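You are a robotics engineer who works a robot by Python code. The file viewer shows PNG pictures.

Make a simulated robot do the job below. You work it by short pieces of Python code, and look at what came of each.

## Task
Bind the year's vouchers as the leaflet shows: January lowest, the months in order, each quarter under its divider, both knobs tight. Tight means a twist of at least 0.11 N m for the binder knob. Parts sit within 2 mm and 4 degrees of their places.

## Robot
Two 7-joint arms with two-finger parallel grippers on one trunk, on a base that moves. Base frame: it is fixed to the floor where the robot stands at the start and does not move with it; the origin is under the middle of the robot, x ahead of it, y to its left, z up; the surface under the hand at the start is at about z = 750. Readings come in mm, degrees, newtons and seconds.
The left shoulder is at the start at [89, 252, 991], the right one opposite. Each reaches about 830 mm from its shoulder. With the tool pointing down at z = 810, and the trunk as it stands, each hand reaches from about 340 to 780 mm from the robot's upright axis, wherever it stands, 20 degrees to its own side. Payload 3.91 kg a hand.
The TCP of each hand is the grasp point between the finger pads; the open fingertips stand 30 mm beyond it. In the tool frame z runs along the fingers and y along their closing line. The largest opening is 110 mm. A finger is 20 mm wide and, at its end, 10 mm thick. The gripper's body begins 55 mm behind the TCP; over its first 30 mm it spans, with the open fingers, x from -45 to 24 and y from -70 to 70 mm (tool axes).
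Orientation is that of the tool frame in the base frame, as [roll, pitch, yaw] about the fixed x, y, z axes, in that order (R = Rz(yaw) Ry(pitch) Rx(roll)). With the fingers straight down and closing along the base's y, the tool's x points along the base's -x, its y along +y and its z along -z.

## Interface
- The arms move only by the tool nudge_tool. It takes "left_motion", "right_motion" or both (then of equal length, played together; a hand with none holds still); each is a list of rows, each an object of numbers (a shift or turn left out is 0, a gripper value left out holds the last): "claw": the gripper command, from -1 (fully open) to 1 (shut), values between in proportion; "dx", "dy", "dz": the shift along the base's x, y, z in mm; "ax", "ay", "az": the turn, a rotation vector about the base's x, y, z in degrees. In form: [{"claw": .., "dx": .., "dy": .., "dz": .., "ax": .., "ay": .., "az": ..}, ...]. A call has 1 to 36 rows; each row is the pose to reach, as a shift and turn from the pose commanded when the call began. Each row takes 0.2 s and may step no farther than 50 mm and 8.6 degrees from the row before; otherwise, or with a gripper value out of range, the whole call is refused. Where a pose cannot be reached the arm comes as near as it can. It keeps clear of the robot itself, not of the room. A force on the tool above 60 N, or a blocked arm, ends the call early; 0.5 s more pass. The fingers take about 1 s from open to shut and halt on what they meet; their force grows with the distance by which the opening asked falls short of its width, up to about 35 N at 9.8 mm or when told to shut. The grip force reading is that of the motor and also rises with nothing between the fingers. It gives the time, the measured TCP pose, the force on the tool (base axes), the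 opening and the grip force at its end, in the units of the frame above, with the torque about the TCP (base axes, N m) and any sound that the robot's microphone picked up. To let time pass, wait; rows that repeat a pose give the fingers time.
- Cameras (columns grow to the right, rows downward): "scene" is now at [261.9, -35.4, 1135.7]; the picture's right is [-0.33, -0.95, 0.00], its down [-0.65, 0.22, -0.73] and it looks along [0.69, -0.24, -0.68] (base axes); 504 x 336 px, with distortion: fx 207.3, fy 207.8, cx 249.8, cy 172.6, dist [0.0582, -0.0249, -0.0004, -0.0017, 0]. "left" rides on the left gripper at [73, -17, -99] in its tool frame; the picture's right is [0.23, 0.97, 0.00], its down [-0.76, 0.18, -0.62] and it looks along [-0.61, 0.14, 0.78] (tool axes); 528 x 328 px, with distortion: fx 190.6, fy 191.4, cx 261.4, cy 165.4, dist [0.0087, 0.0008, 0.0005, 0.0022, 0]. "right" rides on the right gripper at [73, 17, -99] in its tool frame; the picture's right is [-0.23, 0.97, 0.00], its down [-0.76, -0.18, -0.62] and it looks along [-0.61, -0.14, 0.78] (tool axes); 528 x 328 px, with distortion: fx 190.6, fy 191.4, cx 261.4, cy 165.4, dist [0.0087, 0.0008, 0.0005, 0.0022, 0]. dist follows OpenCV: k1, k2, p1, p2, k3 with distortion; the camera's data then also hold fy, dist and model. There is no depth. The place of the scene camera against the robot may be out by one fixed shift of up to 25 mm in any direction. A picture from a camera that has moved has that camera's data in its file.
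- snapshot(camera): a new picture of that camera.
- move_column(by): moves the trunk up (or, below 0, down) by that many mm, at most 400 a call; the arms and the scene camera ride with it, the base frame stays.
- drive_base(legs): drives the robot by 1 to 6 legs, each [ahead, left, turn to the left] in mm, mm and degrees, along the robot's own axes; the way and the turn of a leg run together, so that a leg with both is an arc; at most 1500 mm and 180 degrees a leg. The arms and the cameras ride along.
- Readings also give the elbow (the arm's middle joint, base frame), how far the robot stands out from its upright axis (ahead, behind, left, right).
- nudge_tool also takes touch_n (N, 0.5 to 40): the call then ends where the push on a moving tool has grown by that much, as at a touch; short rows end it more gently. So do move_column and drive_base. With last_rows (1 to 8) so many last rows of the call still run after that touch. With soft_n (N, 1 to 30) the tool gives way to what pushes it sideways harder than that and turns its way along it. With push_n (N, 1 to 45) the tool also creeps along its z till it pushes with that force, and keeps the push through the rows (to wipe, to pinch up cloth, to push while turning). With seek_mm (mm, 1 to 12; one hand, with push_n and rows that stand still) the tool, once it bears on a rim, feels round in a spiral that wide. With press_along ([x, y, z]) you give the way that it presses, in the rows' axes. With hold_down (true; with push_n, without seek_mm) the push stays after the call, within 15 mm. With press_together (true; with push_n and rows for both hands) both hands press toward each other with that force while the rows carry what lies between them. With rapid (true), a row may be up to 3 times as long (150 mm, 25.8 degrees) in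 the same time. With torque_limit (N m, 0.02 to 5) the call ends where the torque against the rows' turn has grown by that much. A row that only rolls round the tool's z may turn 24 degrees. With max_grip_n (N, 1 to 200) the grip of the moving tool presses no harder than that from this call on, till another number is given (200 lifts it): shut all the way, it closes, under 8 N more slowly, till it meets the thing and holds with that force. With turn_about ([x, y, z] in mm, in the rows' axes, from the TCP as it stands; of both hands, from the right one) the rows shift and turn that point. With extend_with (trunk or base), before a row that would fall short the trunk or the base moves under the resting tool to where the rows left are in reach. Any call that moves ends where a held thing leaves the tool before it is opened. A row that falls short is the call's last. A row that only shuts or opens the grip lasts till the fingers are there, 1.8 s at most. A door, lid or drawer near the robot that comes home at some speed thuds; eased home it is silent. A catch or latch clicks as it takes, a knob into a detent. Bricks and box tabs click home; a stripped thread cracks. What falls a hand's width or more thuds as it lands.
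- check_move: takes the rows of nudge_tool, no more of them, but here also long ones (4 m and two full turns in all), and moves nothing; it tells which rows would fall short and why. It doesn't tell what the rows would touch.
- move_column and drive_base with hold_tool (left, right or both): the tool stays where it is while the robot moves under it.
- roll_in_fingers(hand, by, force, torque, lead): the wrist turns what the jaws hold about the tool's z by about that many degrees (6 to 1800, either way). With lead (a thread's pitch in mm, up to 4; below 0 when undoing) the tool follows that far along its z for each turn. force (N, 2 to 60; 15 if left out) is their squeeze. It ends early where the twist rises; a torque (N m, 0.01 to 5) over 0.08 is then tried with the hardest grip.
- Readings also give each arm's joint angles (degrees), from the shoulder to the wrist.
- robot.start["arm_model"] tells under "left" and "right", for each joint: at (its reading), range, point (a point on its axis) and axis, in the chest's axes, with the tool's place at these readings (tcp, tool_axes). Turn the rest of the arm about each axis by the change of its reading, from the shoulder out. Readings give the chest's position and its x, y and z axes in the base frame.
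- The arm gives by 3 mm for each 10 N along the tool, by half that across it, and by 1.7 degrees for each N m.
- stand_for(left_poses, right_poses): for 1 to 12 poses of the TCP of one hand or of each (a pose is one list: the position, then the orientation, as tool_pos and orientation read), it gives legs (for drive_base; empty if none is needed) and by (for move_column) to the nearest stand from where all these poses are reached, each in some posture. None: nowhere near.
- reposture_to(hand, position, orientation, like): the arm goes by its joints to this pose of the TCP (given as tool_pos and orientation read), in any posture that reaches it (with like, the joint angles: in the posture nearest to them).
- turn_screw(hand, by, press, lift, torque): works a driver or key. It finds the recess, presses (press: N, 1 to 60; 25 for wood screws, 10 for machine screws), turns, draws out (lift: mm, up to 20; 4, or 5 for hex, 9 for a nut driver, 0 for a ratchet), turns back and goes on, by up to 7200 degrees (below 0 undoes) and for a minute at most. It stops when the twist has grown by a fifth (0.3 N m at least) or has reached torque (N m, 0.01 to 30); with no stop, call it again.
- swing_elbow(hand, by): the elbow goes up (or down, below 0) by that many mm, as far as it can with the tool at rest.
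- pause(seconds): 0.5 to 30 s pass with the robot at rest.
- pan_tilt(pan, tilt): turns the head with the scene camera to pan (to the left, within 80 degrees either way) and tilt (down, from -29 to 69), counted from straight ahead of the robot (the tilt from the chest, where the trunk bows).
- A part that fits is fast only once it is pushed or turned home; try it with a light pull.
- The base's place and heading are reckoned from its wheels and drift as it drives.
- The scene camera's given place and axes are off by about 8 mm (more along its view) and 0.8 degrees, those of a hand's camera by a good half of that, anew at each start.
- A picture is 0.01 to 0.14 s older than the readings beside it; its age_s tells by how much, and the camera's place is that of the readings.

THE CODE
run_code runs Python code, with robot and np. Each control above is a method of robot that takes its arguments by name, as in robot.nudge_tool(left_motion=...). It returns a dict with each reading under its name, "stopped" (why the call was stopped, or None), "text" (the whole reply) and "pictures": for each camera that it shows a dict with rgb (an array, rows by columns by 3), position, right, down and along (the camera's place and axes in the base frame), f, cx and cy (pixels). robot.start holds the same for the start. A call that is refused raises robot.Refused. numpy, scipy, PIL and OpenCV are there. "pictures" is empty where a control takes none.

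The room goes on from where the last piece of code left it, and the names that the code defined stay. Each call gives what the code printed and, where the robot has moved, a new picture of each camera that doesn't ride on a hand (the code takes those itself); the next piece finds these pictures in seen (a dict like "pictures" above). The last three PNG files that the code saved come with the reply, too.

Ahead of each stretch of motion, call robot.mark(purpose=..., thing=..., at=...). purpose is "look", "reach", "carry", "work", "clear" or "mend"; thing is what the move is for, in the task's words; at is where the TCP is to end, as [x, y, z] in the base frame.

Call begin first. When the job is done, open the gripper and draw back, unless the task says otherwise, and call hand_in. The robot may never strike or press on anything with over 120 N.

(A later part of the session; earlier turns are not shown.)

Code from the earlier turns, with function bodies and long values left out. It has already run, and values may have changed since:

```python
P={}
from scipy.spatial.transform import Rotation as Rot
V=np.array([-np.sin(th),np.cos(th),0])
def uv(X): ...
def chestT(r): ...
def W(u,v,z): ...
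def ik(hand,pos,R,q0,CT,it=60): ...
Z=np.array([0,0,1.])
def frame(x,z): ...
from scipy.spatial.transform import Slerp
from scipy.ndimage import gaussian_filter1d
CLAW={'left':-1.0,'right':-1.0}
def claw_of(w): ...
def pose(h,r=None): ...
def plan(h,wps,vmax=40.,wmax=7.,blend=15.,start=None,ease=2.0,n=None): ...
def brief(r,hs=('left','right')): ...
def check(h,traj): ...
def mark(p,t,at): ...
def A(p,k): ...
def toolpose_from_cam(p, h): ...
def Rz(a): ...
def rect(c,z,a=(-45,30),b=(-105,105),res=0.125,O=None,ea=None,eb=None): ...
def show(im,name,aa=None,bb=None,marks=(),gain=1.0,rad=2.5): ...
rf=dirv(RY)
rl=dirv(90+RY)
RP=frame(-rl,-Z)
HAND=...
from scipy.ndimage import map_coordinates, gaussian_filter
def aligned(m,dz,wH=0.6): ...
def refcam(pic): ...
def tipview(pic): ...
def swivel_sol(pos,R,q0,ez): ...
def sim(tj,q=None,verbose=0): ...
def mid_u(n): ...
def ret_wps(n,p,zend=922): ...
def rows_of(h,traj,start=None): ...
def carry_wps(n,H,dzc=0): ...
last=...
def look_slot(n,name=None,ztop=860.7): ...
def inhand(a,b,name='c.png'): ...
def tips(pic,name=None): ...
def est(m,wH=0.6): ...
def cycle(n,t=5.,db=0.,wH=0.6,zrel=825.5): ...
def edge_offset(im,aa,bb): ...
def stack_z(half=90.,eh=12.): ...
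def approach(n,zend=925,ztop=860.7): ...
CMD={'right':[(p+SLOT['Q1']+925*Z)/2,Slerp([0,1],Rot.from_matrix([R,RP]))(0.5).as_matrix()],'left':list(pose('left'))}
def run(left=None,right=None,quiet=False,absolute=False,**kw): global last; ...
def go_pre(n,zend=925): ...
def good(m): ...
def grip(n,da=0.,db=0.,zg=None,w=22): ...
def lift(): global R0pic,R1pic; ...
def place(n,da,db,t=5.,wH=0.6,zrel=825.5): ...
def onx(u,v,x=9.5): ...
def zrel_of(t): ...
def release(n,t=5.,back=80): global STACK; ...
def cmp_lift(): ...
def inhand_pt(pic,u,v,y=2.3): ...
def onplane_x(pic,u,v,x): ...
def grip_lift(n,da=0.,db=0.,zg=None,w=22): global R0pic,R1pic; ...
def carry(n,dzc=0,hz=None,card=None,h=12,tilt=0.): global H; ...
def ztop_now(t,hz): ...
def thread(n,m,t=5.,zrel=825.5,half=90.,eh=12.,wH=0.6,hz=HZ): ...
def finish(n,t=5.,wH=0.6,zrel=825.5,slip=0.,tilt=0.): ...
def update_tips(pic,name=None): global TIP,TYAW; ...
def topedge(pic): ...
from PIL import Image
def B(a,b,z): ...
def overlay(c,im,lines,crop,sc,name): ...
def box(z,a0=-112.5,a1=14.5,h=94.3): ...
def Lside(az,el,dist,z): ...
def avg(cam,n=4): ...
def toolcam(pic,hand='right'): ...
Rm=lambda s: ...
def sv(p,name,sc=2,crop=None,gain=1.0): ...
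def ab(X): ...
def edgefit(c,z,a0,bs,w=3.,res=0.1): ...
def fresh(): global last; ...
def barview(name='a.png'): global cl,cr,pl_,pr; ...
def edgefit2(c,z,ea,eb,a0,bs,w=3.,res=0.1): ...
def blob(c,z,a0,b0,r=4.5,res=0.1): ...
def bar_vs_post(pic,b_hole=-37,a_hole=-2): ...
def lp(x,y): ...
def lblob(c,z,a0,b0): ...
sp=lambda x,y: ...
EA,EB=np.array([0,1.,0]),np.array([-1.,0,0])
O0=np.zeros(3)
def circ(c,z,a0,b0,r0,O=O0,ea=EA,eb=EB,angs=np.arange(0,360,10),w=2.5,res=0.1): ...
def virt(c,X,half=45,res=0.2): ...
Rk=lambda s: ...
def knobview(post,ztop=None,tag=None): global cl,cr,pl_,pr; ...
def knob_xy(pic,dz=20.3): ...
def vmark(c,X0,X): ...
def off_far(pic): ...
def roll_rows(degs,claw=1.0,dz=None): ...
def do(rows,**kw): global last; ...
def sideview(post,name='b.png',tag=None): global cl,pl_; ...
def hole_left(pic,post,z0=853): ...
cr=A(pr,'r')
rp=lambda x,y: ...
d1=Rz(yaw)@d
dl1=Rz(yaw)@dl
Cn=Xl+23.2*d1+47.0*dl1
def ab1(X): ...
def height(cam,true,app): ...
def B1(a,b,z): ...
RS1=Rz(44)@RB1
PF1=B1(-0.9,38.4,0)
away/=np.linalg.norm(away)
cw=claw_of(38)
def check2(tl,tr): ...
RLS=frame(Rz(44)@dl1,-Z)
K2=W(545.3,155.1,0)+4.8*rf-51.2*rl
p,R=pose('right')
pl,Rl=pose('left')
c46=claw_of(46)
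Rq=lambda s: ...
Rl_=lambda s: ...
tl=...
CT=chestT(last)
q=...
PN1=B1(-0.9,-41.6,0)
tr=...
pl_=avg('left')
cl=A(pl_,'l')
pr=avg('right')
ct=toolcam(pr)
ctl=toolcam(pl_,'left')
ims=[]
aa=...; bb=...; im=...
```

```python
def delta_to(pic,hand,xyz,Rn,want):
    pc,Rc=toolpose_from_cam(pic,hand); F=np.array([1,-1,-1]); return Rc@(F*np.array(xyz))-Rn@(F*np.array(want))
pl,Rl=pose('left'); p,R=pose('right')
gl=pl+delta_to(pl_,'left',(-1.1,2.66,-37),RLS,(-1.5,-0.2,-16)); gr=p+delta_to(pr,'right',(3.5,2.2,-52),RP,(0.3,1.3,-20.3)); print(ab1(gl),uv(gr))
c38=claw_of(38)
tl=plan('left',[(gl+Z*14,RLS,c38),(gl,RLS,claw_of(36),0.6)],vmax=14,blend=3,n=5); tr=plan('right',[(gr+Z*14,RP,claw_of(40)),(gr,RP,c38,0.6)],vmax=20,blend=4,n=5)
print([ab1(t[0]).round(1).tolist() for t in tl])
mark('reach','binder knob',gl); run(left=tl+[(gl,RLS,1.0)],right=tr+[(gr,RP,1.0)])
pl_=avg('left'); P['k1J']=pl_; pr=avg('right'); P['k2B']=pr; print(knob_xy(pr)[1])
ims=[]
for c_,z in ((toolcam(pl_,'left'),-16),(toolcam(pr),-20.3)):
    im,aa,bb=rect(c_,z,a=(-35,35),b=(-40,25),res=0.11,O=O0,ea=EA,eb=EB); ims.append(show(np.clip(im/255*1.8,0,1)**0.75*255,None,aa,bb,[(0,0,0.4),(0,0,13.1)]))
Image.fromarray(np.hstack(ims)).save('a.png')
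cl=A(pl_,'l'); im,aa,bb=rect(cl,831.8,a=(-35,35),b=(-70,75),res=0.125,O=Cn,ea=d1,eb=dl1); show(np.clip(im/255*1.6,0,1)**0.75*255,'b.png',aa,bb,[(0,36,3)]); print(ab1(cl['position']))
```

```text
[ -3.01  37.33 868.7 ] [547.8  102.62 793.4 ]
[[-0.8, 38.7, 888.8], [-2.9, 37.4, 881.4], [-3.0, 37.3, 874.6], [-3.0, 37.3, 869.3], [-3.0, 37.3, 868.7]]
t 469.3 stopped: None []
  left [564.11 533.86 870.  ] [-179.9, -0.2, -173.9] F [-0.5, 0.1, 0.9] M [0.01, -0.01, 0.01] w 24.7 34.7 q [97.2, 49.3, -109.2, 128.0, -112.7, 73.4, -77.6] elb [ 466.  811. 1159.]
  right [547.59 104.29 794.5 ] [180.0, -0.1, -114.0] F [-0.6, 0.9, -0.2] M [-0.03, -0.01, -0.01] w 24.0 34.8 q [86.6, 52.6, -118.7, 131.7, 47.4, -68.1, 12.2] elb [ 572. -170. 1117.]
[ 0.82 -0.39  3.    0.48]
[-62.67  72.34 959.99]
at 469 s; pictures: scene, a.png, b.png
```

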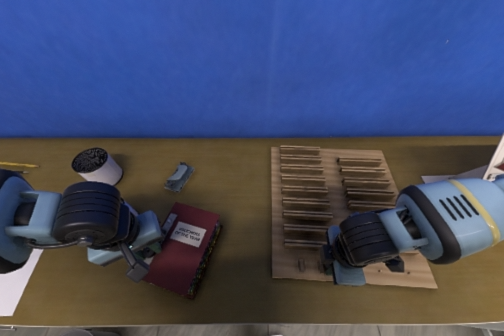

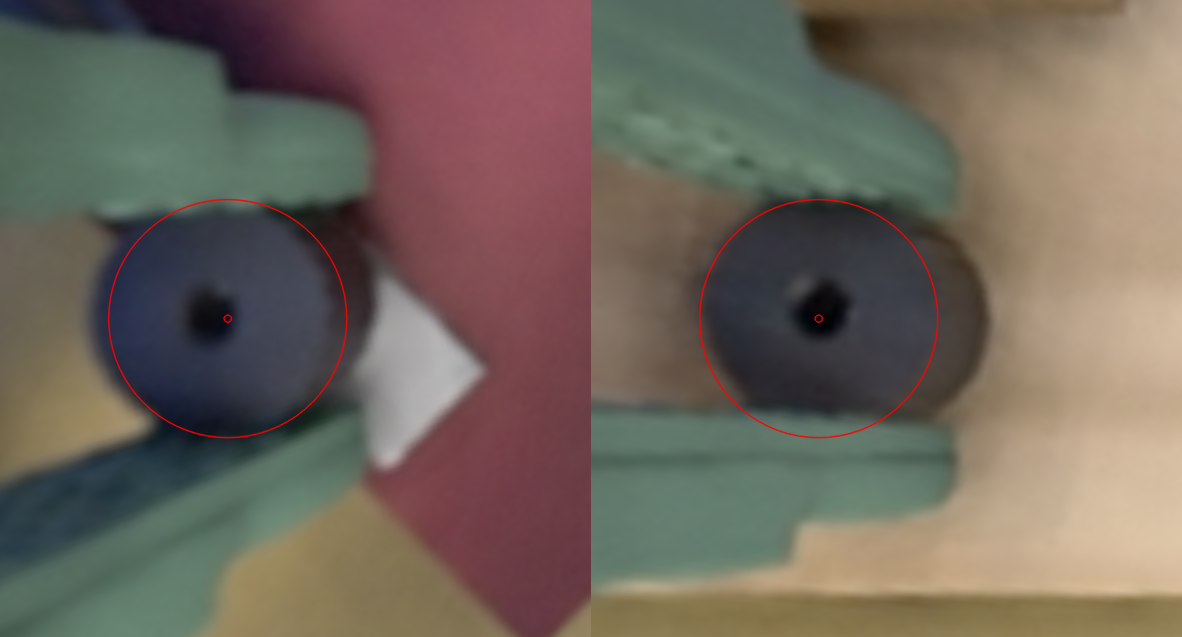

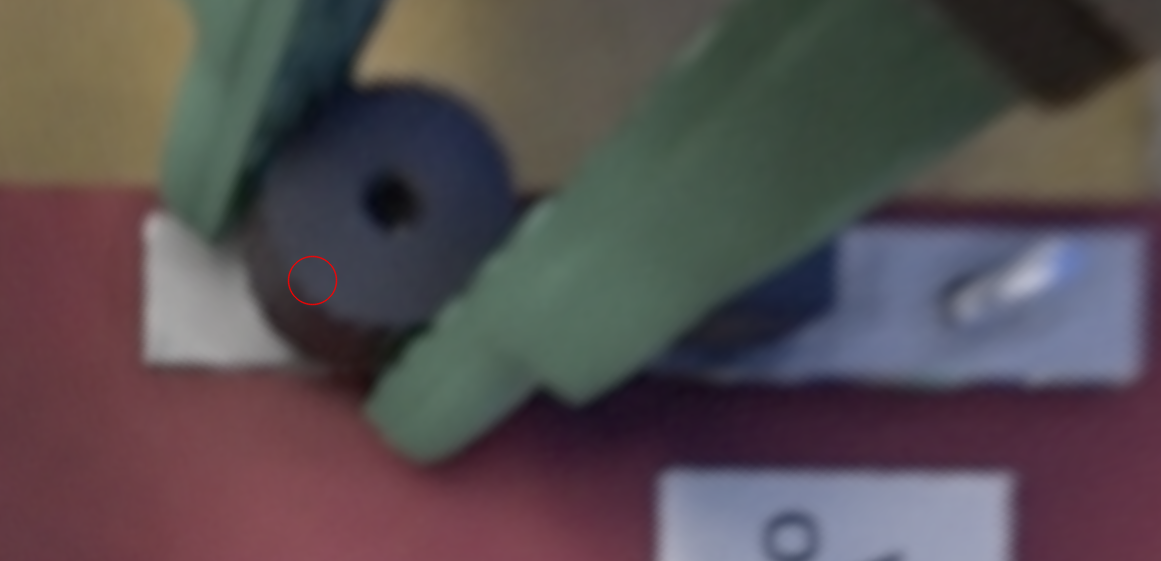

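```python
def rrow(h,a,c,s=0.,axis=None):
    z=-Z if axis is None else axis
    return dict(claw=float(c),ax=float(a*z[0]),ay=float(a*z[1]),az=float(a*z[2]),dx=0.,dy=0.,dz=float(-s))
def doh(h,rows,**kw):
    global last
    last=robot.nudge_tool(**{h+'_motion':rows},**kw); CMD[h]=list(pose(h)); CLAW[h]=rows[-1].get('claw',CLAW[h]); brief(last,[h]); return last
CO,CG=claw_of(35),claw_of(21.5)
def strokes(h,n,lead=0.3,push=0.7,ang=88.,cg=CG):
    rows=[]; s=0.
    for k in range(n):
        rows+=[rrow(h,ang*f,cg,s+push+lead*f) for f in (0.25,0.5,0.75,1)]
        rows+=[rrow(h,ang,CO,s+push+lead)]; s+=lead
        rows+=[rrow(h,ang*f,CO,s+push*f) for f in (0.75,0.5,0.25,0)]+[rrow(h,0,cg,s)]
    return rows
def left_h(tag=None,name='b.png'):
    global pl_,cl
    pl_=avg('left'); cl=A(pl_,'l'); cam=ab1(cl['position']); zb=831.8
    if tag: P[tag]=pl_
    def ef(ea,eb,a0,bs,w):
        im,aa,bb=rect(cl,zb,a=(a0-w,a0+w),b=(min(bs)-2,max(bs)+2),res=0.1,O=Cn,ea=ea,eb=eb); o=[]
        for b in bs:
            g=np.linalg.norm(gaussian_filter1d(im[:,np.abs(bb-b)<1.5].mean(1),3,axis=0,order=1),axis=1); ww=np.maximum(g-0.5*g.max(),0); o.append(ww@aa/ww.sum())
        return np.median(o)
    be=ef(dl1,-d1,57,[2,4,6],6); ae=ef(d1,dl1,-10.5,[be-3,be-5,be-7],5); ar=ef(d1,dl1,-12,[-50,-53,-56],6); br=-ef(-dl1,d1,67,[-6,-4,-2],6)
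    post=np.array([ae+9.2,be-22.2]); im,aa,bb=rect(cl,zb,a=(-35,35),b=(-75,75),res=0.125,O=Cn,ea=d1,eb=dl1)
    g=gaussian_filter(im.mean(2),6); mk=(np.hypot(aa[:,None]-post[0]-10,bb[None]-post[1]+8)<8); i,j=np.unravel_index(np.argmin(np.where(mk,g,999)),g.shape)
    k=circ(cl,zb,aa[i],bb[j]-0.3,15.5,O=Cn,ea=d1,eb=dl1,angs=np.r_[-70:30:8],w=2.5); hole=np.array([aa[i],bb[j]])
    hh=lambda x:(cam[2]-zb)*(1-(post-cam[:2])@(x-cam[:2])/((x-cam[:2])@(x-cam[:2])))
    print('post',post.round(1),'yaw',round(np.degrees((ar-ae)/105),1),'len',round(be-br,1),'hole',hole,'h',hh(hole).round(2),'tcp',ab1(pose('left')[0]).round(1))
    show(np.clip(im/255*1.6,0,1)**0.75*255,name,aa,bb,[(post[0],post[1],2.5),(hole[0],hole[1],1)])
left_h()
mark('work','binder knob',gl)
doh('left',strokes('left',1),torque_limit=0.15); left_h('k1K')
```

```text
post [-1.  34.7] yaw -1.3 len 124.5 hole [10.25 26.38] h 20.71 tcp [ -2.4  36.7 870. ]
t 472.2 stopped: None []
  left [563.59 532.7  870.6 ] [179.8, 0.1, -173.6] F [-0.8, 0.7, 0.4] M [-0.01, -0.03, 0.01] w 24.3 11.3 q [96.4, 49.1, -108.9, 127.9, -113.3, 73.8, -77.2] elb [ 465.  807. 1159.]
post [-0.2 36.2] yaw -1.2 len 126.0 hole [11.38 27.88] h 20.82 tcp [ -3.7  36.8 870.6]
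at 472 s; pictures: scene, b.png
```

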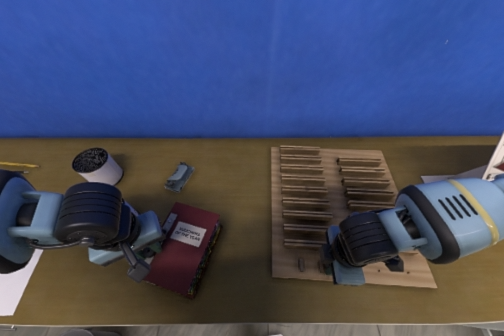

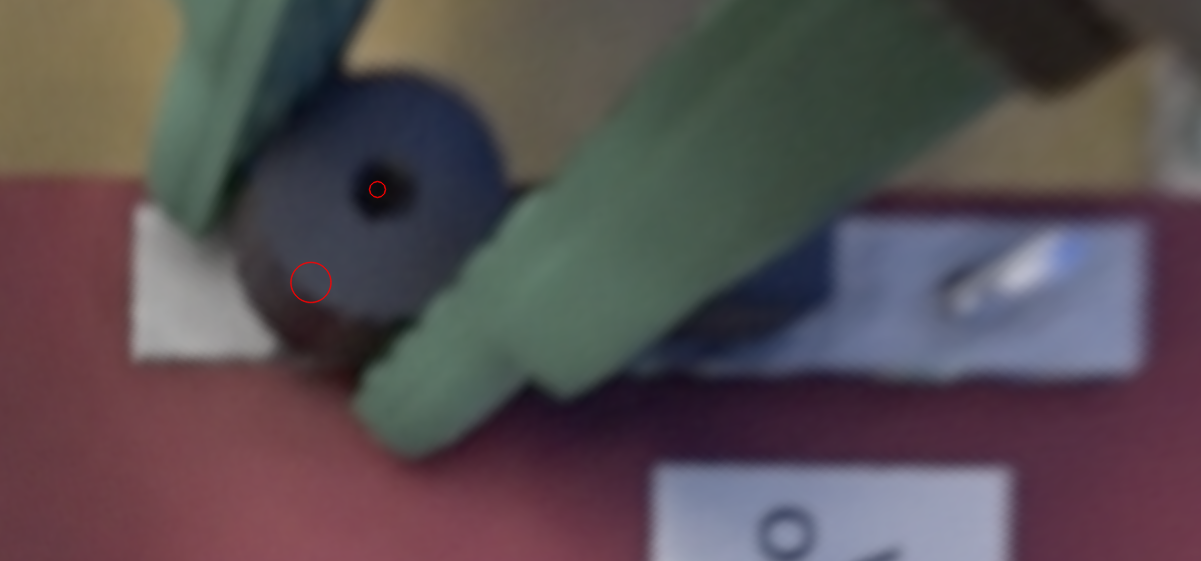

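```python
doh('left',strokes('left',3,lead=0.25,push=0.6),torque_limit=0.15); left_h('k1L')
```

```text
t 480.9 stopped: None []
  left [564.18 534.53 869.4 ] [179.9, 0.0, -173.8] F [0.0, 0.0, 0.5] M [-0.02, -0.01, 0.0] w 25.4 14.5 q [95.6, 49.3, -108.0, 127.8, -113.5, 74.2, -77.8] elb [ 465.  813. 1156.]
post [-1.9 36.6] yaw -1.2 len 123.9 hole [ 9.12 29.12] h 19.64 tcp [ -1.8  36.8 869.4]
at 481 s; pictures: scene, b.png
```

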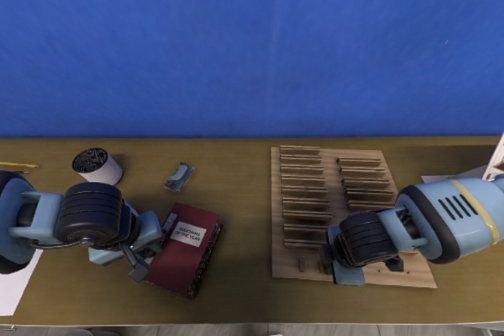

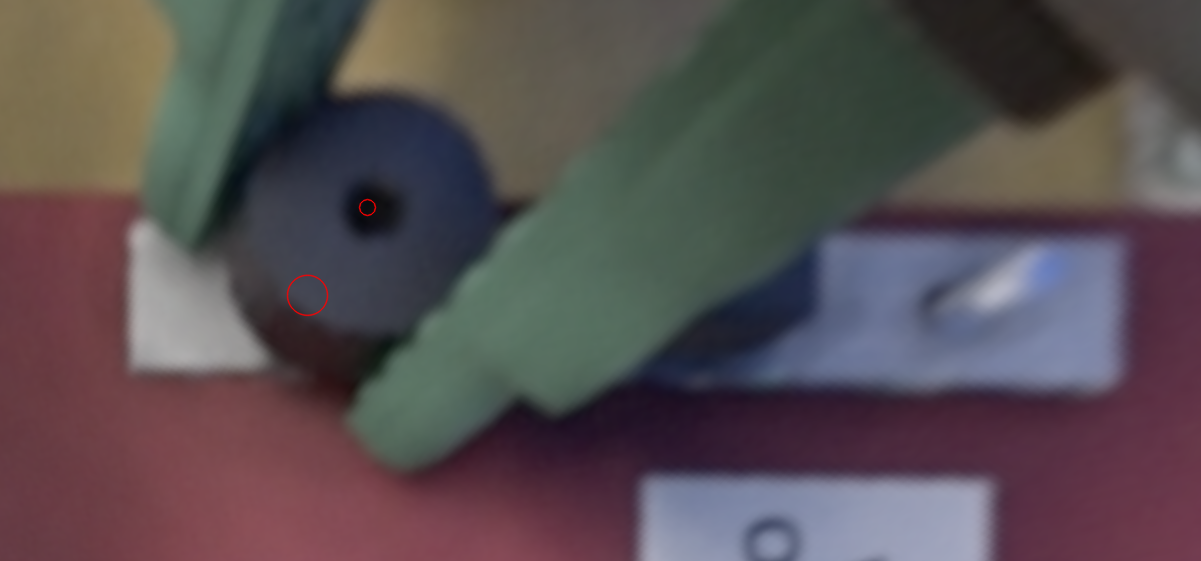

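```python
for it in range(4):
    doh('left',strokes('left',3,lead=0.23,push=0.2),torque_limit=0.12)
    if last['stopped']: break
    left_h()
print(last['text'][:900]); pl_=avg('left'); sv(pl_,'a.png',2,None,1.3)
```

```text
t 489.4 stopped: None []
  left [564.26 534.88 868.4 ] [179.9, 0.0, -173.7] F [0.5, 0.2, -0.5] M [-0.01, -0.05, 0.0] w 24.6 8.9 q [96.8, 49.1, -109.1, 128.0, -113.3, 73.6, -77.2] elb [ 468.  810. 1159.]
post [-1.1 36.7] yaw -1.4 len 124.3 hole [ 9.38 28.88] h 19.04 tcp [ -1.4  36.8 868.4]
t 497.9 stopped: None []
  left [564.17 534.85 868.6 ] [179.9, -0.1, -173.8] F [-0.1, 0.6, 1.4] M [0.02, -0.01, -0.02] w 24.8 12.6 q [96.3, 49.1, -108.9, 127.7, -113.2, 73.6, -77.5] elb [ 459.  807. 1154.]
post [-1.1 36.7] yaw -1.5 len 124.3 hole [ 9.12 29.25] h 18.61 tcp [ -1.5  36.9 868.6]
t 506.8 stopped: None []
  left [564.03 533.51 867.  ] [179.7, 0.1, -173.5] F [0.5, -0.7, 0.7] M [0.02, -0.01, 0.02] w 24.9 11.4 q [96.1, 49.0, -108.9, 127.7, -113.6, 73.7, -77.2] elb [ 464.  807. 1157.]
post [-1.1 37.2] yaw -1.3 len 123.9 hole [ 9.25 29.88] h 18.47 tcp [ -2.8  36.6 867. ]
t 513.8 stopped: stopped in row 25 (left hand): the torque grew by the amount asked; the commanded pose is now the measured one []
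  left [564.49 533.15 866.2 ] [-179.9, 0.1, 113.6] F [0.6, -0.3, -0.2] M [0.04, 0.0, -0.02] w 34.9 0.0 q [103.5, 47.0, -117.6, 127.6, -112.1, 68.1, -147.8] elb [ 478.  802. 1182.]
time: 513.8
left_tool_pos: [716.5, 299.2, 866.2]
left_orientation: [-179.9, 0.1, 113.6]
left_contact_force: [0.6, -0.3, -0.2]
left_moment: [0.04, 0.0, -0.02]
left_grip_width: 34.9
left_grasp_force: 0.0
left_joint angles: [103.5, 47.0, -117.6, 127.6, -112.1, 68.1, -147.8]
left_elbow: [730.2, 581.0, 1182.0]
right_tool_pos: [549.0, -95.9, 794.7]
right_orientation: [180.0, -0.1, -114.0]
right_contact_force: [-0.1, 0.3, 0.1]
right_moment: [-0.02, -0.01, 0.0]
right_grip_width: 24.0
right_grasp_force: 35.2
right_joint angles: [86.5, 52.5, -118.7, 131.6, 47.4, -68.0, 12.2]
right_elbow: [470.6, -362.1, 1119.1]
left joints allow a turn about the tool's z of: [30.0, -330.0]
trunk travel left (down, up): [-468.0, 46.0]
robot x, y, heading: [347.0, 184.1, -12.9]
stands out: [391.0, 280.0, 552.0, 574.0]
chest position: [366.3, 176.5, 1218.0]
chest axes: [[0.929, -0.2133, -0.3024], [0.2238, 0.9746, -0.
at 514 s; pictures: scene, b.png, a.png
```

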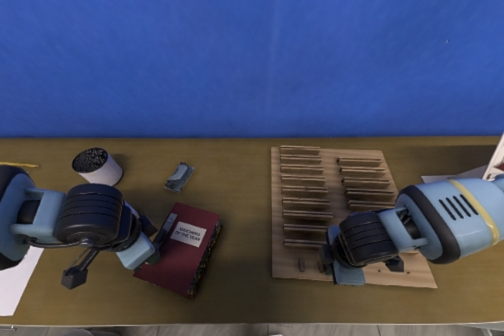

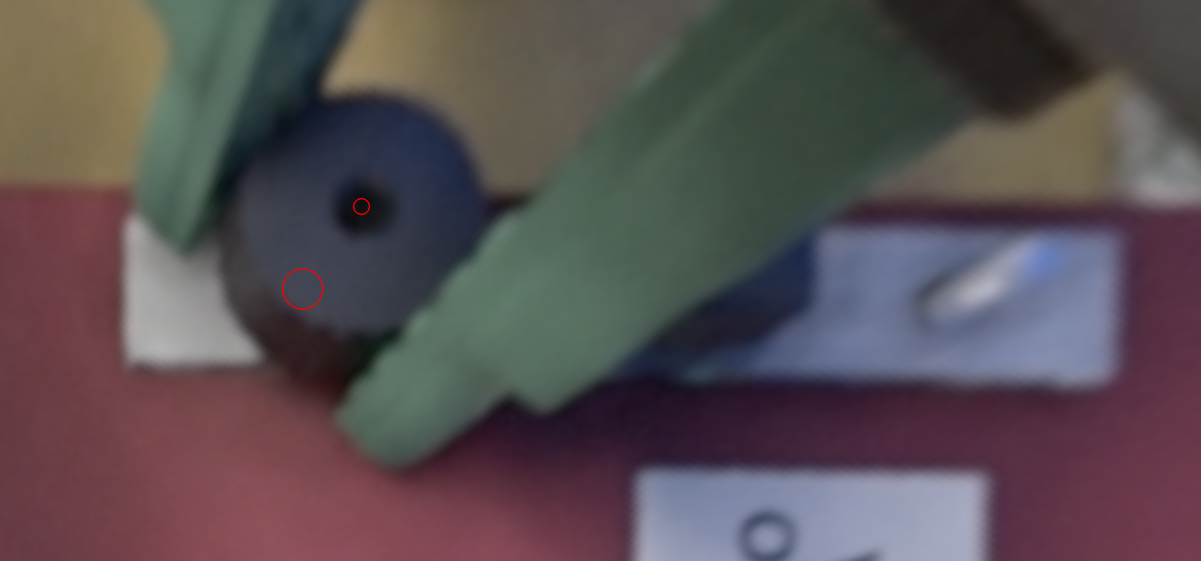

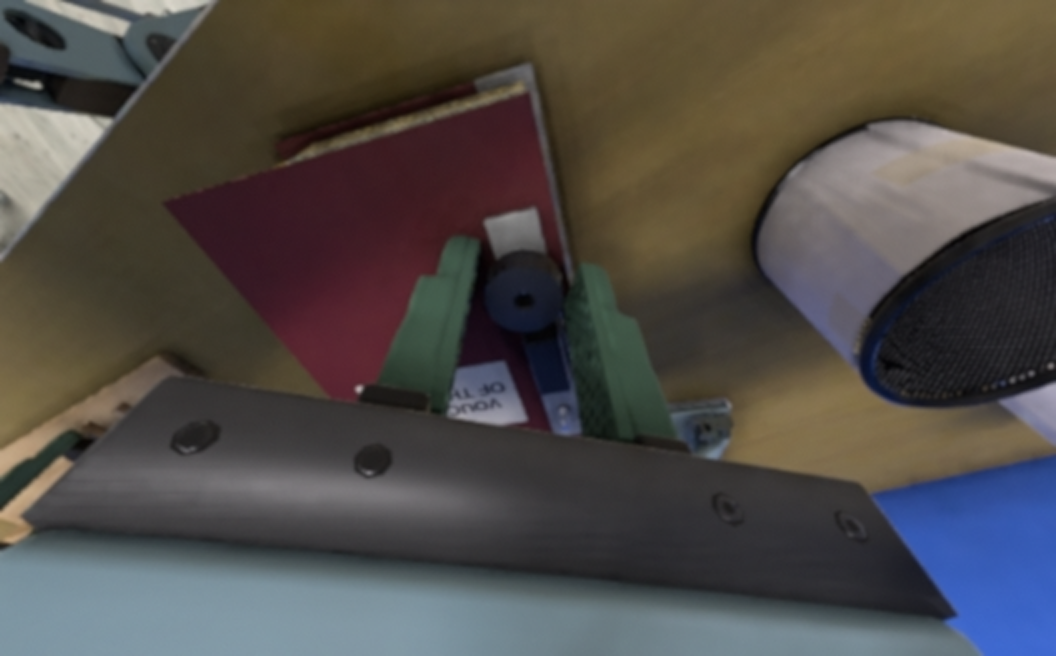

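```python
doh('left',[rrow('left',a,CO) for a in (-20,-40,-50)]+[rrow('left',-50,1.0)]*3); M0=np.array(last['left_moment']); y0=last['left_orientation'][2]
doh('left',[rrow('left',0,1.0)]*3+[rrow('left',a,1.0) for a in np.arange(2,61,2.)],torque_limit=0.18)
print('turned',round((y0-last['left_orientation'][2])%360,1),'M0',M0,'M',last['left_moment']); print([l for l in last['text'].split('\n') if 'sound' in l or 'stopped' in l])
pl_=avg('left'); sv(pl_,'a.png',2,None,1.3)
```

```text
t 515.7 stopped: None []
  left [564.74 533.03 865.8 ] [180.0, 0.0, 163.7] F [1.0, 0.7, -0.8] M [0.05, -0.02, 0.01] w 24.3 35.1 q [98.4, 48.5, -111.6, 127.7, -113.3, 72.0, -99.4] elb [ 470.  809. 1162.]
t 518.2 stopped: stopped in row 9 (left hand): the torque grew by the amount asked; the commanded pose is now the measured one []
  left [564.84 533.07 865.8 ] [-180.0, 0.1, 155.6] F [-0.6, -0.1, -0.4] M [0.0, 0.0, -0.16] w 23.1 35.4 q [98.9, 48.4, -112.1, 127.7, -113.2, 71.5, -107.2] elb [ 470.  810. 1165.]
turned 8.1 M0 [ 0.05 -0.02  0.01] M [0.0, 0.0, -0.16]
['stopped in row 9 (left hand): the torque grew by the amount asked; the commanded pose is now the measured one']
at 518 s; pictures: scene, a.png
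```

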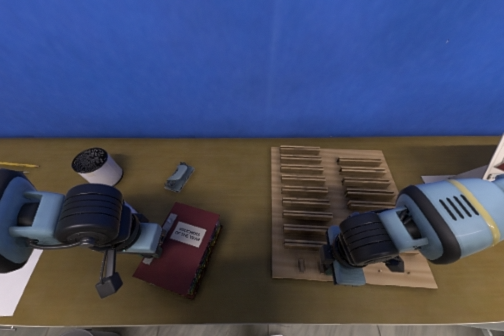

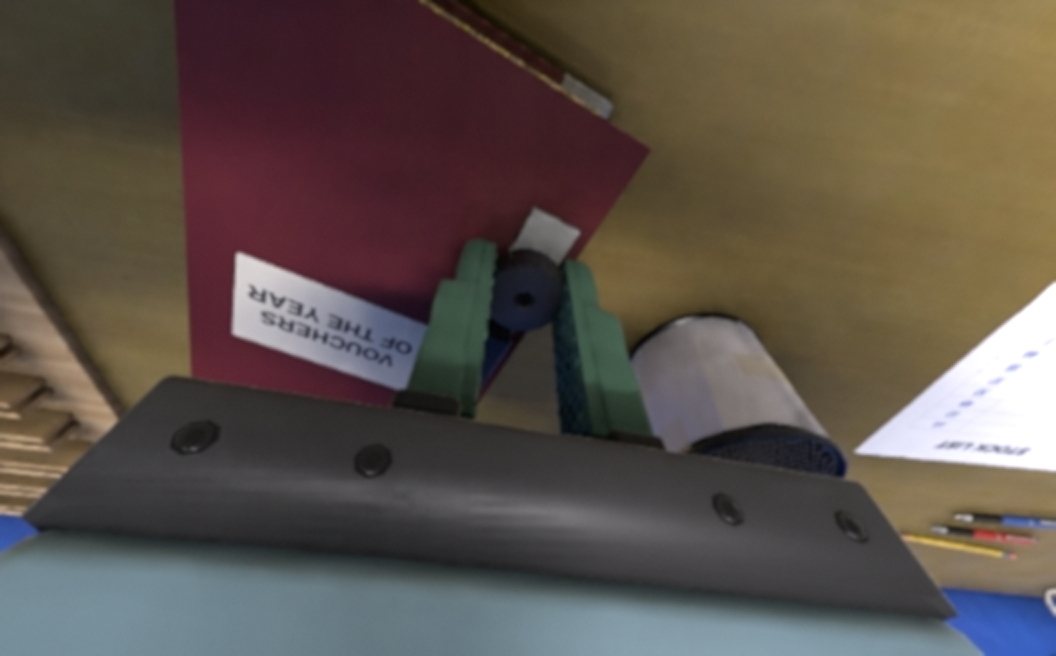

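```python
pl,Rl=pose('left'); p,R=pose('right'); RS2=Rz(-1.3)@RS1; PN1=B1(-2.3,-41.0,0); GL=pl.copy(); RGL=Rl.copy()
tl=[(pl,Rl,CO)]; tl+=plan('left',[(pl+Z*26,Rl,claw_of(42),0.7),(W(552,620,915),Rl,claw_of(44)),(W(545,705,925),Rl,claw_of(44))],vmax=35,blend=8,start=tl[0])
Rk=lambda s:Slerp([0,1],Rot.from_matrix([RP,RS2]))(s).as_matrix()
wps=[(p+Z*20,RP,1.0,0.7),(W(570,165,858),Rk(0.14),1.0),(W(625,320,893),Rk(0.5),1.0),(PN1+Z*895-35*V,Rk(0.93),1.0),(PN1+Z*884,RS2,1.0,0.6)]
tr=[(p,R,1.0)]*2+plan('right',wps,vmax=44,wmax=7.8,blend=14)
print(len(tl),len(tr),check2(tl,tr)); print(sim(tr)); print([uv(t[0]).round().tolist() for t in tr[2:10]]); print([uv(t[0]).round().tolist() for t in tl[:5]])
dmin=[]
for i,(a_,b_,_) in enumerate(tr):
    l_=tl[min(i,len(tl)-1)]; dmin.append(np.linalg.norm((HAND@b_.T+a_)[:,None]-((HAND*[1,-1,1])@l_[1].T+l_[0])[None],axis=2).min())
print(min(dmin),check2(tl,tr+[(PN1+Z*866,Rz(-k)@RS2,1.0) for k in (0,30,60,90)]))
```

```text
10 21 every row is in reach
(array([  98.6 ,  -17.46, -105.31,   65.  ,   87.29,  -75.02, -113.8 ]), 10, np.float64(0.0), 1000000000)
[[548.0, 104.0, 797.0], [550.0, 111.0, 817.0], [560.0, 137.0, 838.0], [570.0, 166.0, 857.0], [580.0, 194.0, 865.0], [590.0, 222.0, 871.0], [600.0, 250.0, 877.0], [610.0, 279.0, 884.0]]
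[[565.0, 533.0, 866.0], [565.0, 533.0, 868.0], [565.0, 534.0, 886.0], [562.0, 555.0, 898.0], [557.0, 585.0, 906.0]]
80.95731692302732 every row is in reach
at 518 s; pictures: scene
```

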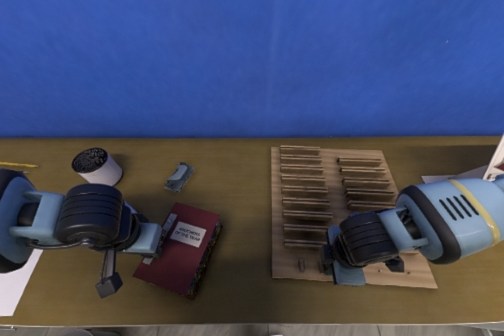

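```python
mark('carry','binder knob',PN1+Z*872); run(left=tl,right=tr)
def near_view(tag=None,name='a.png'):
    global pr,cr
    pr=avg('right'); cr=A(pr,'r'); pc,Rc=toolpose_from_cam(pr,'right')
    if tag: P[tag]=pr
    im,aa,bb=rect(cr,828.5,a=(-45,30),b=(-85,60),res=0.125,O=Cn,ea=d1,eb=dl1); show(np.clip(im/255*1.7,0,1)**0.75*255,name,aa,bb,[(-2.3,-41,2.5)])
    print('tcp',ab1(pc).round(1),ab1(pose('right')[0]).round(1),'cam',ab1(cr['position']).round(1))
near_view('k2C'); pl_=avg('left'); sv(pl_,'b.png',2,None,1.3); print(knob_xy(pr)[1])
```

```text
t 523.1 stopped: None []
  left [544.37 704.93 924.6 ] [179.9, 0.0, 156.0] F [0.8, -0.5, -0.8] M [-0.02, 0.04, 0.01] w 44.2 0.0 q [106.8, 80.7, -108.6, 128.1, -102.6, 74.8, -142.1] elb [ 301.  877. 1199.]
  right [637.59 510.85 882.7 ] [180.0, -0.2, 4.6] F [-1.3, -0.1, 0.0] M [-0.01, 0.02, -0.01] w 23.8 35.1 q [98.1, -17.4, -105.1, 65.2, 86.5, -75.1, -113.3] elb [ 618.  214. 1153.]
tcp [ -5.1 -37.7 883.1] [ -2.8 -40.3 882.7] cam [  37.2 -104.9  984.7]
[ 1.31 -0.12  3.23  0.12]
at 523 s; pictures: scene, a.png, b.png
```

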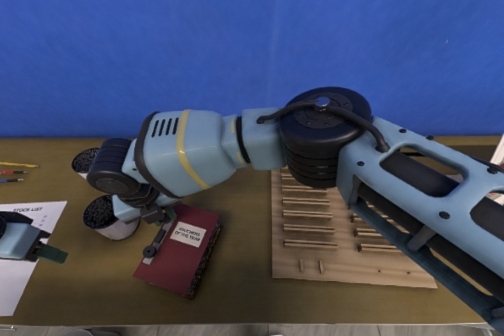

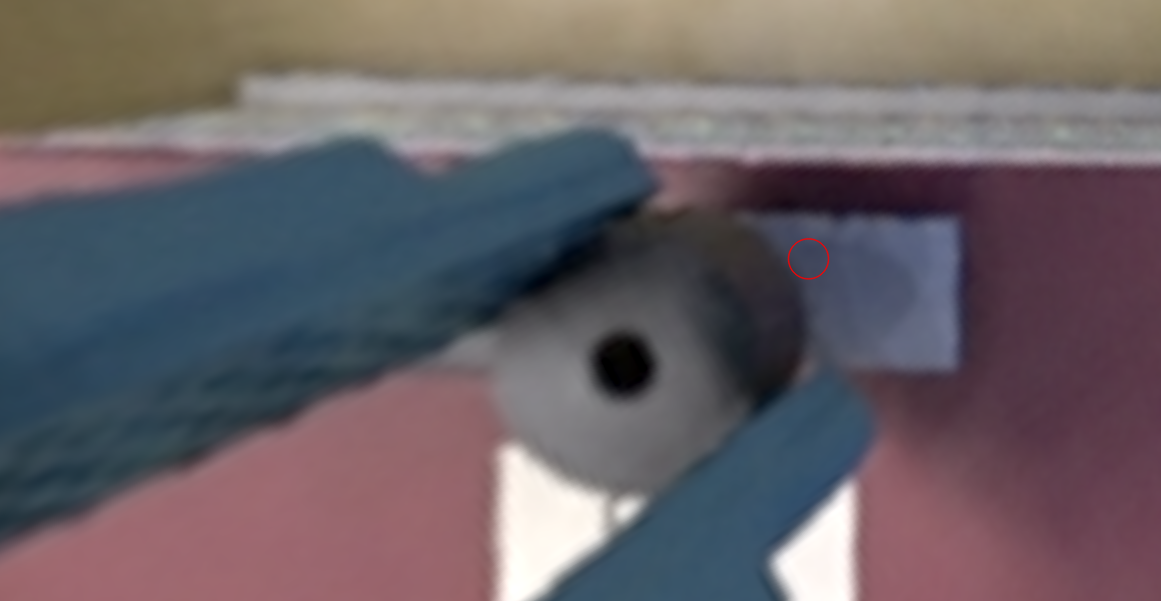

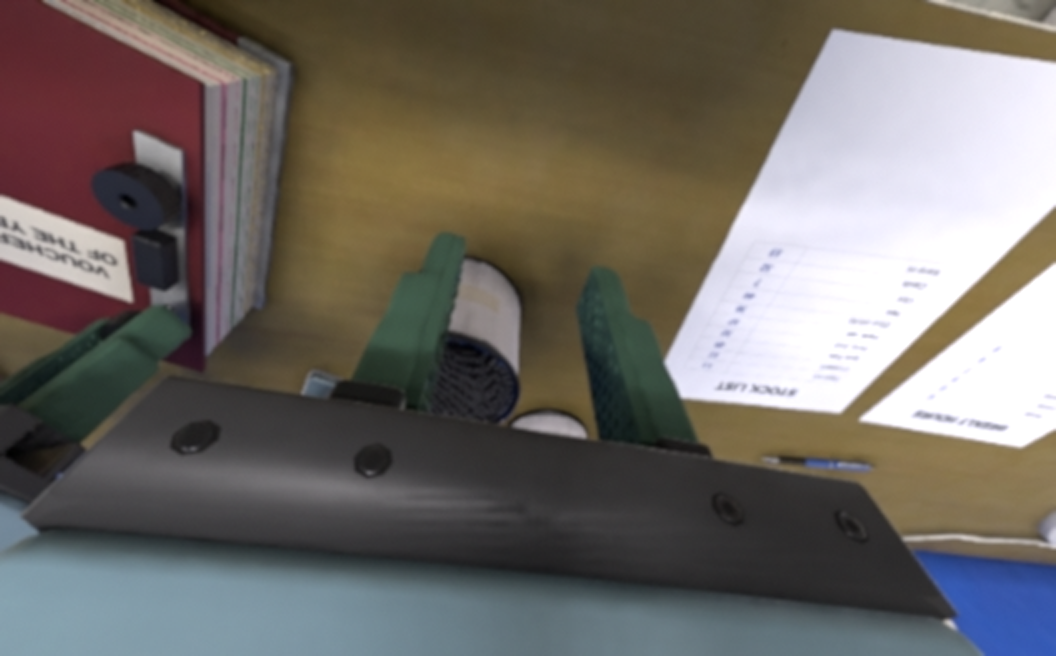

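```python
def ef(c,z,ea,eb,a0,bs,w):
    im,aa,bb=rect(c,z,a=(a0-w,a0+w),b=(min(bs)-2,max(bs)+2),res=0.1,O=Cn,ea=ea,eb=eb); o=[]
    for b in bs:
        g=np.linalg.norm(gaussian_filter1d(im[:,np.abs(bb-b)<1.5].mean(1),3,axis=0,order=1),axis=1); ww=np.maximum(g-0.5*g.max(),0); o.append(ww@aa/ww.sum())
    return np.median(o)
def near_post(c):
    be=-ef(c,828.5,-dl1,d1,60,[-11,-7,-3],5); a1=ef(c,828.5,d1,dl1,3,[be+3,be+6,be+9],3.5); a2=ef(c,828.5,d1,dl1,a1-19,[be+3,be+5,be+7],3.5)
    return np.array([(a1+a2)/2+0.4,be+22.6]),a1-a2
def off_near(pic,dz=20.3):
    c=A(pic,'r'); pc,Rc=toolpose_from_cam(pic,'right'); h=circ(toolcam(pic),-dz,1.2,0.,3.2,w=1.5); X=ab1(pc+Rc@np.array([-h[1],-h[0],dz+18])); post,w=near_post(c)
    print('hub',X.round(2),'post',post.round(2),'width',round(w,1),'off',(X[:2]-post).round(2),'in hand',h); return X[:2]-post
o=off_near(pr); print(circ(toolcam(pr),-20.3,1.2,0,13,angs=np.arange(50,131,8),w=2), circ(toolcam(P['k1D'+'r']),-20.3,1.2,0,13,angs=np.arange(50,131,8),w=2))
cl=A(pl_,'l'); im,aa,bb=virt(cl,B1(-1,0,838),70,0.13); show(np.clip(im/255*1.7,0,1)**0.7*255,'b.png'); print(ab1(cl['position']))
```

```text
hub [ -4.05 -36.96 844.82] post [ -6.35 -37.03] width 18.8 off [2.3  0.06] in hand [ 1.31 -0.12  3.22  0.12]
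[ 1.62  0.41 12.32  0.35] [ 1.54  1.13 12.54  0.17]
[ 122.6   169.63 1014.32]
at 523 s; pictures: b.png
```

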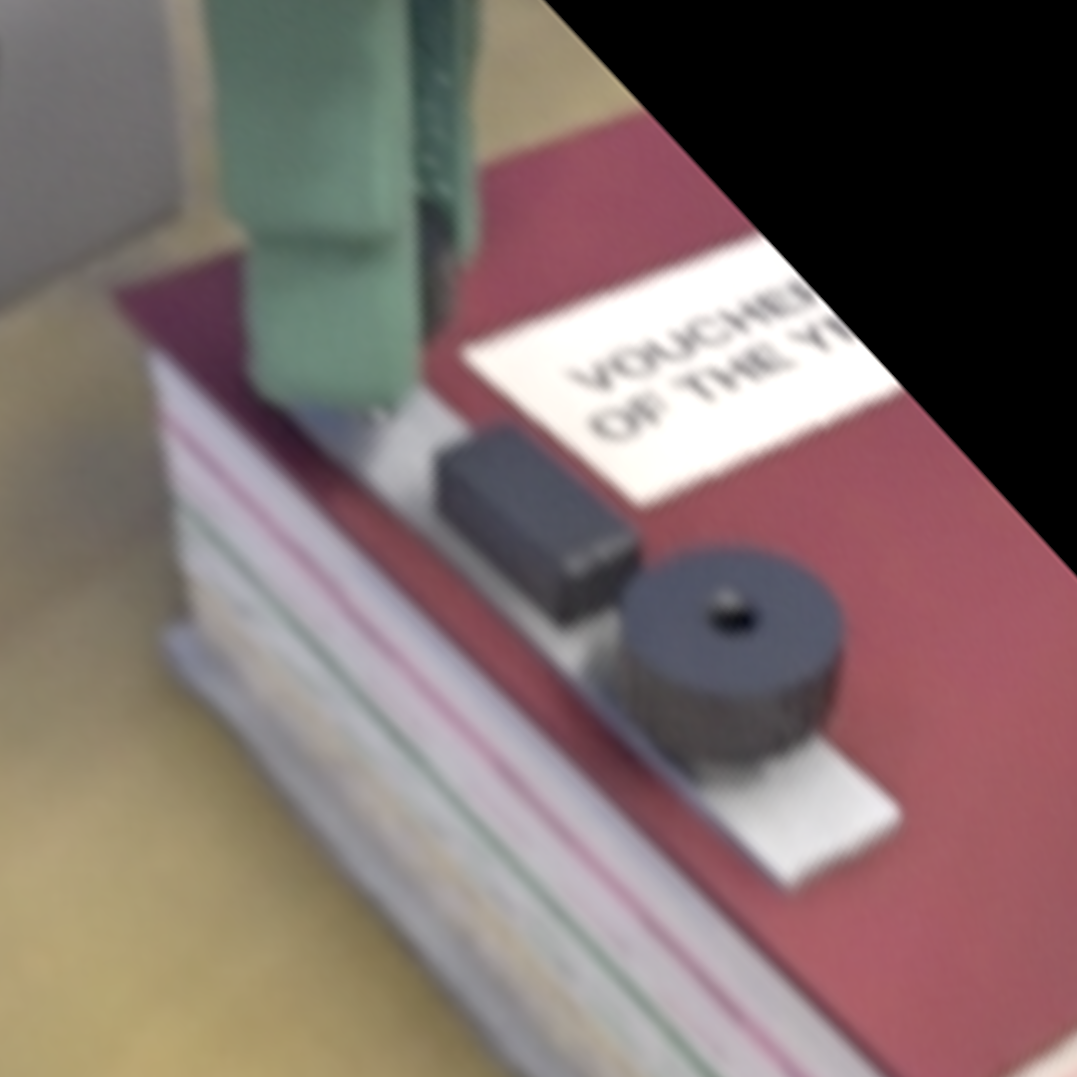

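```python
p,R=pose('right'); run(right=[(p-2.0*d1-0.3*dl1-0.3*Z,R,1.0)])
near_view('k2D'); o=off_near(pr,21.0)
```

```text
t 523.6 stopped: None []
  right [637.28 509.13 883.2 ] [180.0, -0.2, 4.6] F [0.5, 0.7, -0.4] M [-0.02, -0.02, -0.02] w 23.8 34.9 q [98.2, -17.0, -105.1, 65.9, 86.4, -75.1, -113.0] elb [ 619.  211. 1153.]
tcp [ -7.2 -39.1 883.1] [ -4.5 -40.5 883.2] cam [  34.8 -106.4  984.7]
hub [ -6.27 -37.89 844.1 ] post [ -6.84 -38.22] width 18.6 off [0.58 0.34] in hand [1.41 0.31 3.25 0.1 ]
at 524 s; pictures: scene, a.png
```

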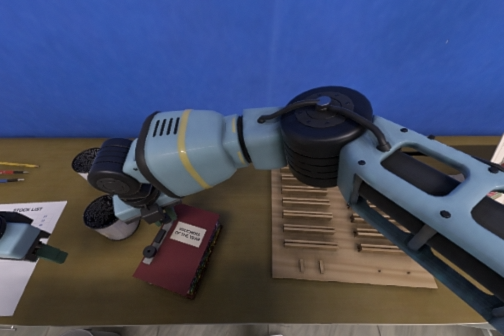

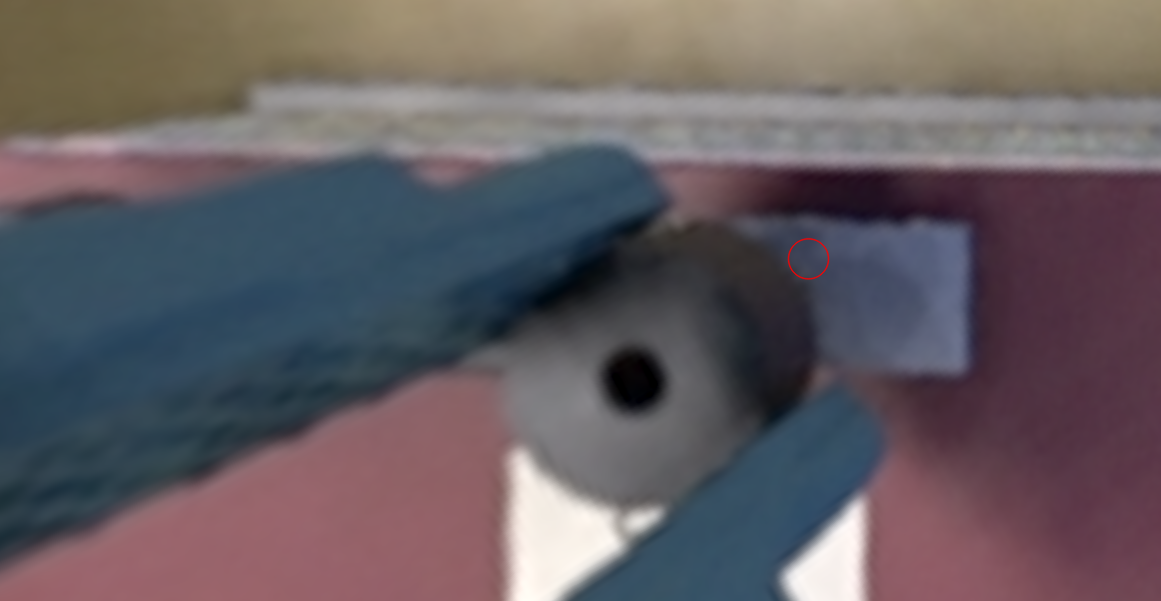

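```python
p,R=pose('right'); q=p-0.6*d1-0.3*dl1; zA=p[2]
run(right=[(q-k*Z,R,1.0) for k in (0.6,1.8,3,4,5,6,7,8,9,10,11,12,13)],touch_n=5.0)
print('down',round(zA-pose('right')[0][2],1)); near_view('k2E'); o=off_near(pr,21.0)
```

```text
t 526.3 stopped: stopped in row 11 (right hand): the force on the tool changed by as much as was asked; the commanded pose now lies on the row's line, as far along as the tool got []
  right [636.89 508.45 872.8 ] [179.9, -0.2, 5.0] F [3.4, -1.0, 0.8] M [-0.01, -0.07, 0.01] w 23.7 34.8 q [97.2, -17.0, -105.7, 65.3, 85.6, -74.4, -113.6] elb [ 617.  214. 1149.]
down 10.4
tcp [ -6.4 -40.2 873.5] [ -5.3 -40.4 872.8] cam [  36.1 -106.9  975.4]
hub [ -5.34 -39.34 834.52] post [ -5.1  -38.01] width 18.7 off [-0.23 -1.33] in hand [1.33 0.   3.3  0.15]
at 526 s; pictures: scene, a.png
```

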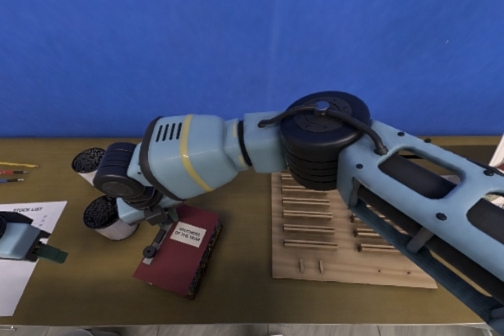

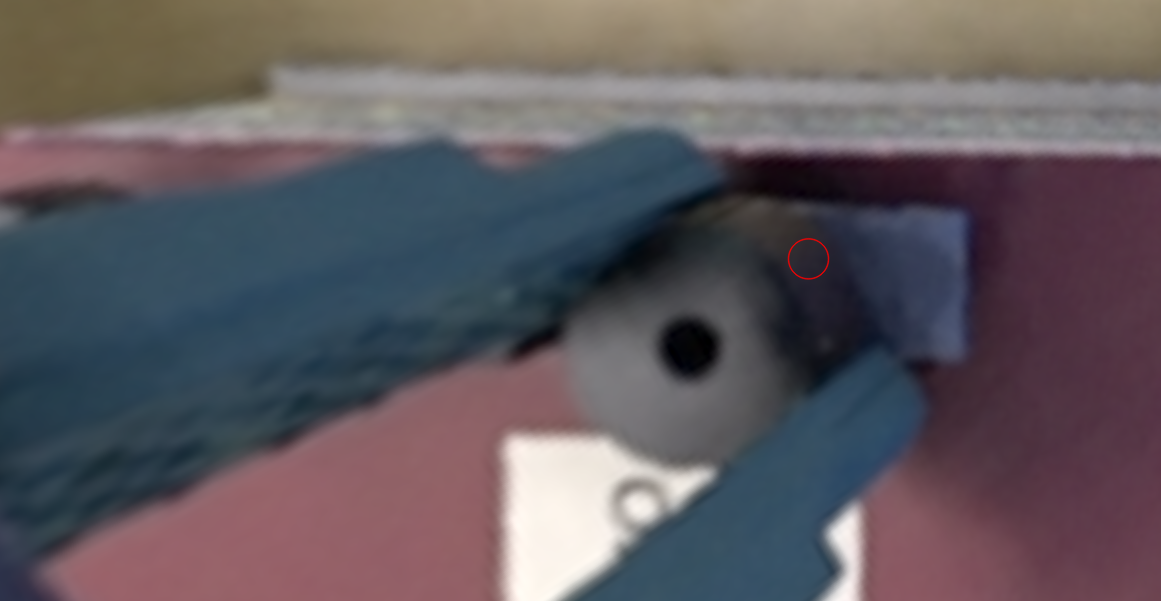

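```python
mark('work','binder knob',PN1+Z*867)
sh=np.array([0.45,-0.15])
rows=[dict(rrow('right',a,1.0),dx=float(sh[0]),dy=float(sh[1])) for a in (0,8,24,40,56,72,87)]
doh('right',rows,push_n=4)
near_view('k2F'); pl_=avg('left'); cl=A(pl_,'l'); im,aa,bb=virt(cl,B1(-1,0,838),70,0.13); show(np.clip(im/255*1.7,0,1)**0.7*255,'b.png'); print(knob_xy(pr,21)[1])
```

```text
t 528.1 stopped: None []
  right [638.43 510.31 873.5 ] [-179.8, 0.2, -82.1] F [4.9, 2.5, 2.7] M [-0.01, -0.12, 0.02] w 23.6 34.8 q [93.0, -16.4, -100.1, 64.6, 79.5, -78.5, -27.6] elb [ 615.  208. 1128.]
tcp [ -2.1 -40.9 872.5] [ -3.  -41.3 873.5] cam [-67.5 -86.9 973.6]
[1.04 0.15 3.16 0.3 ]
at 528 s; pictures: scene, a.png, b.png
```

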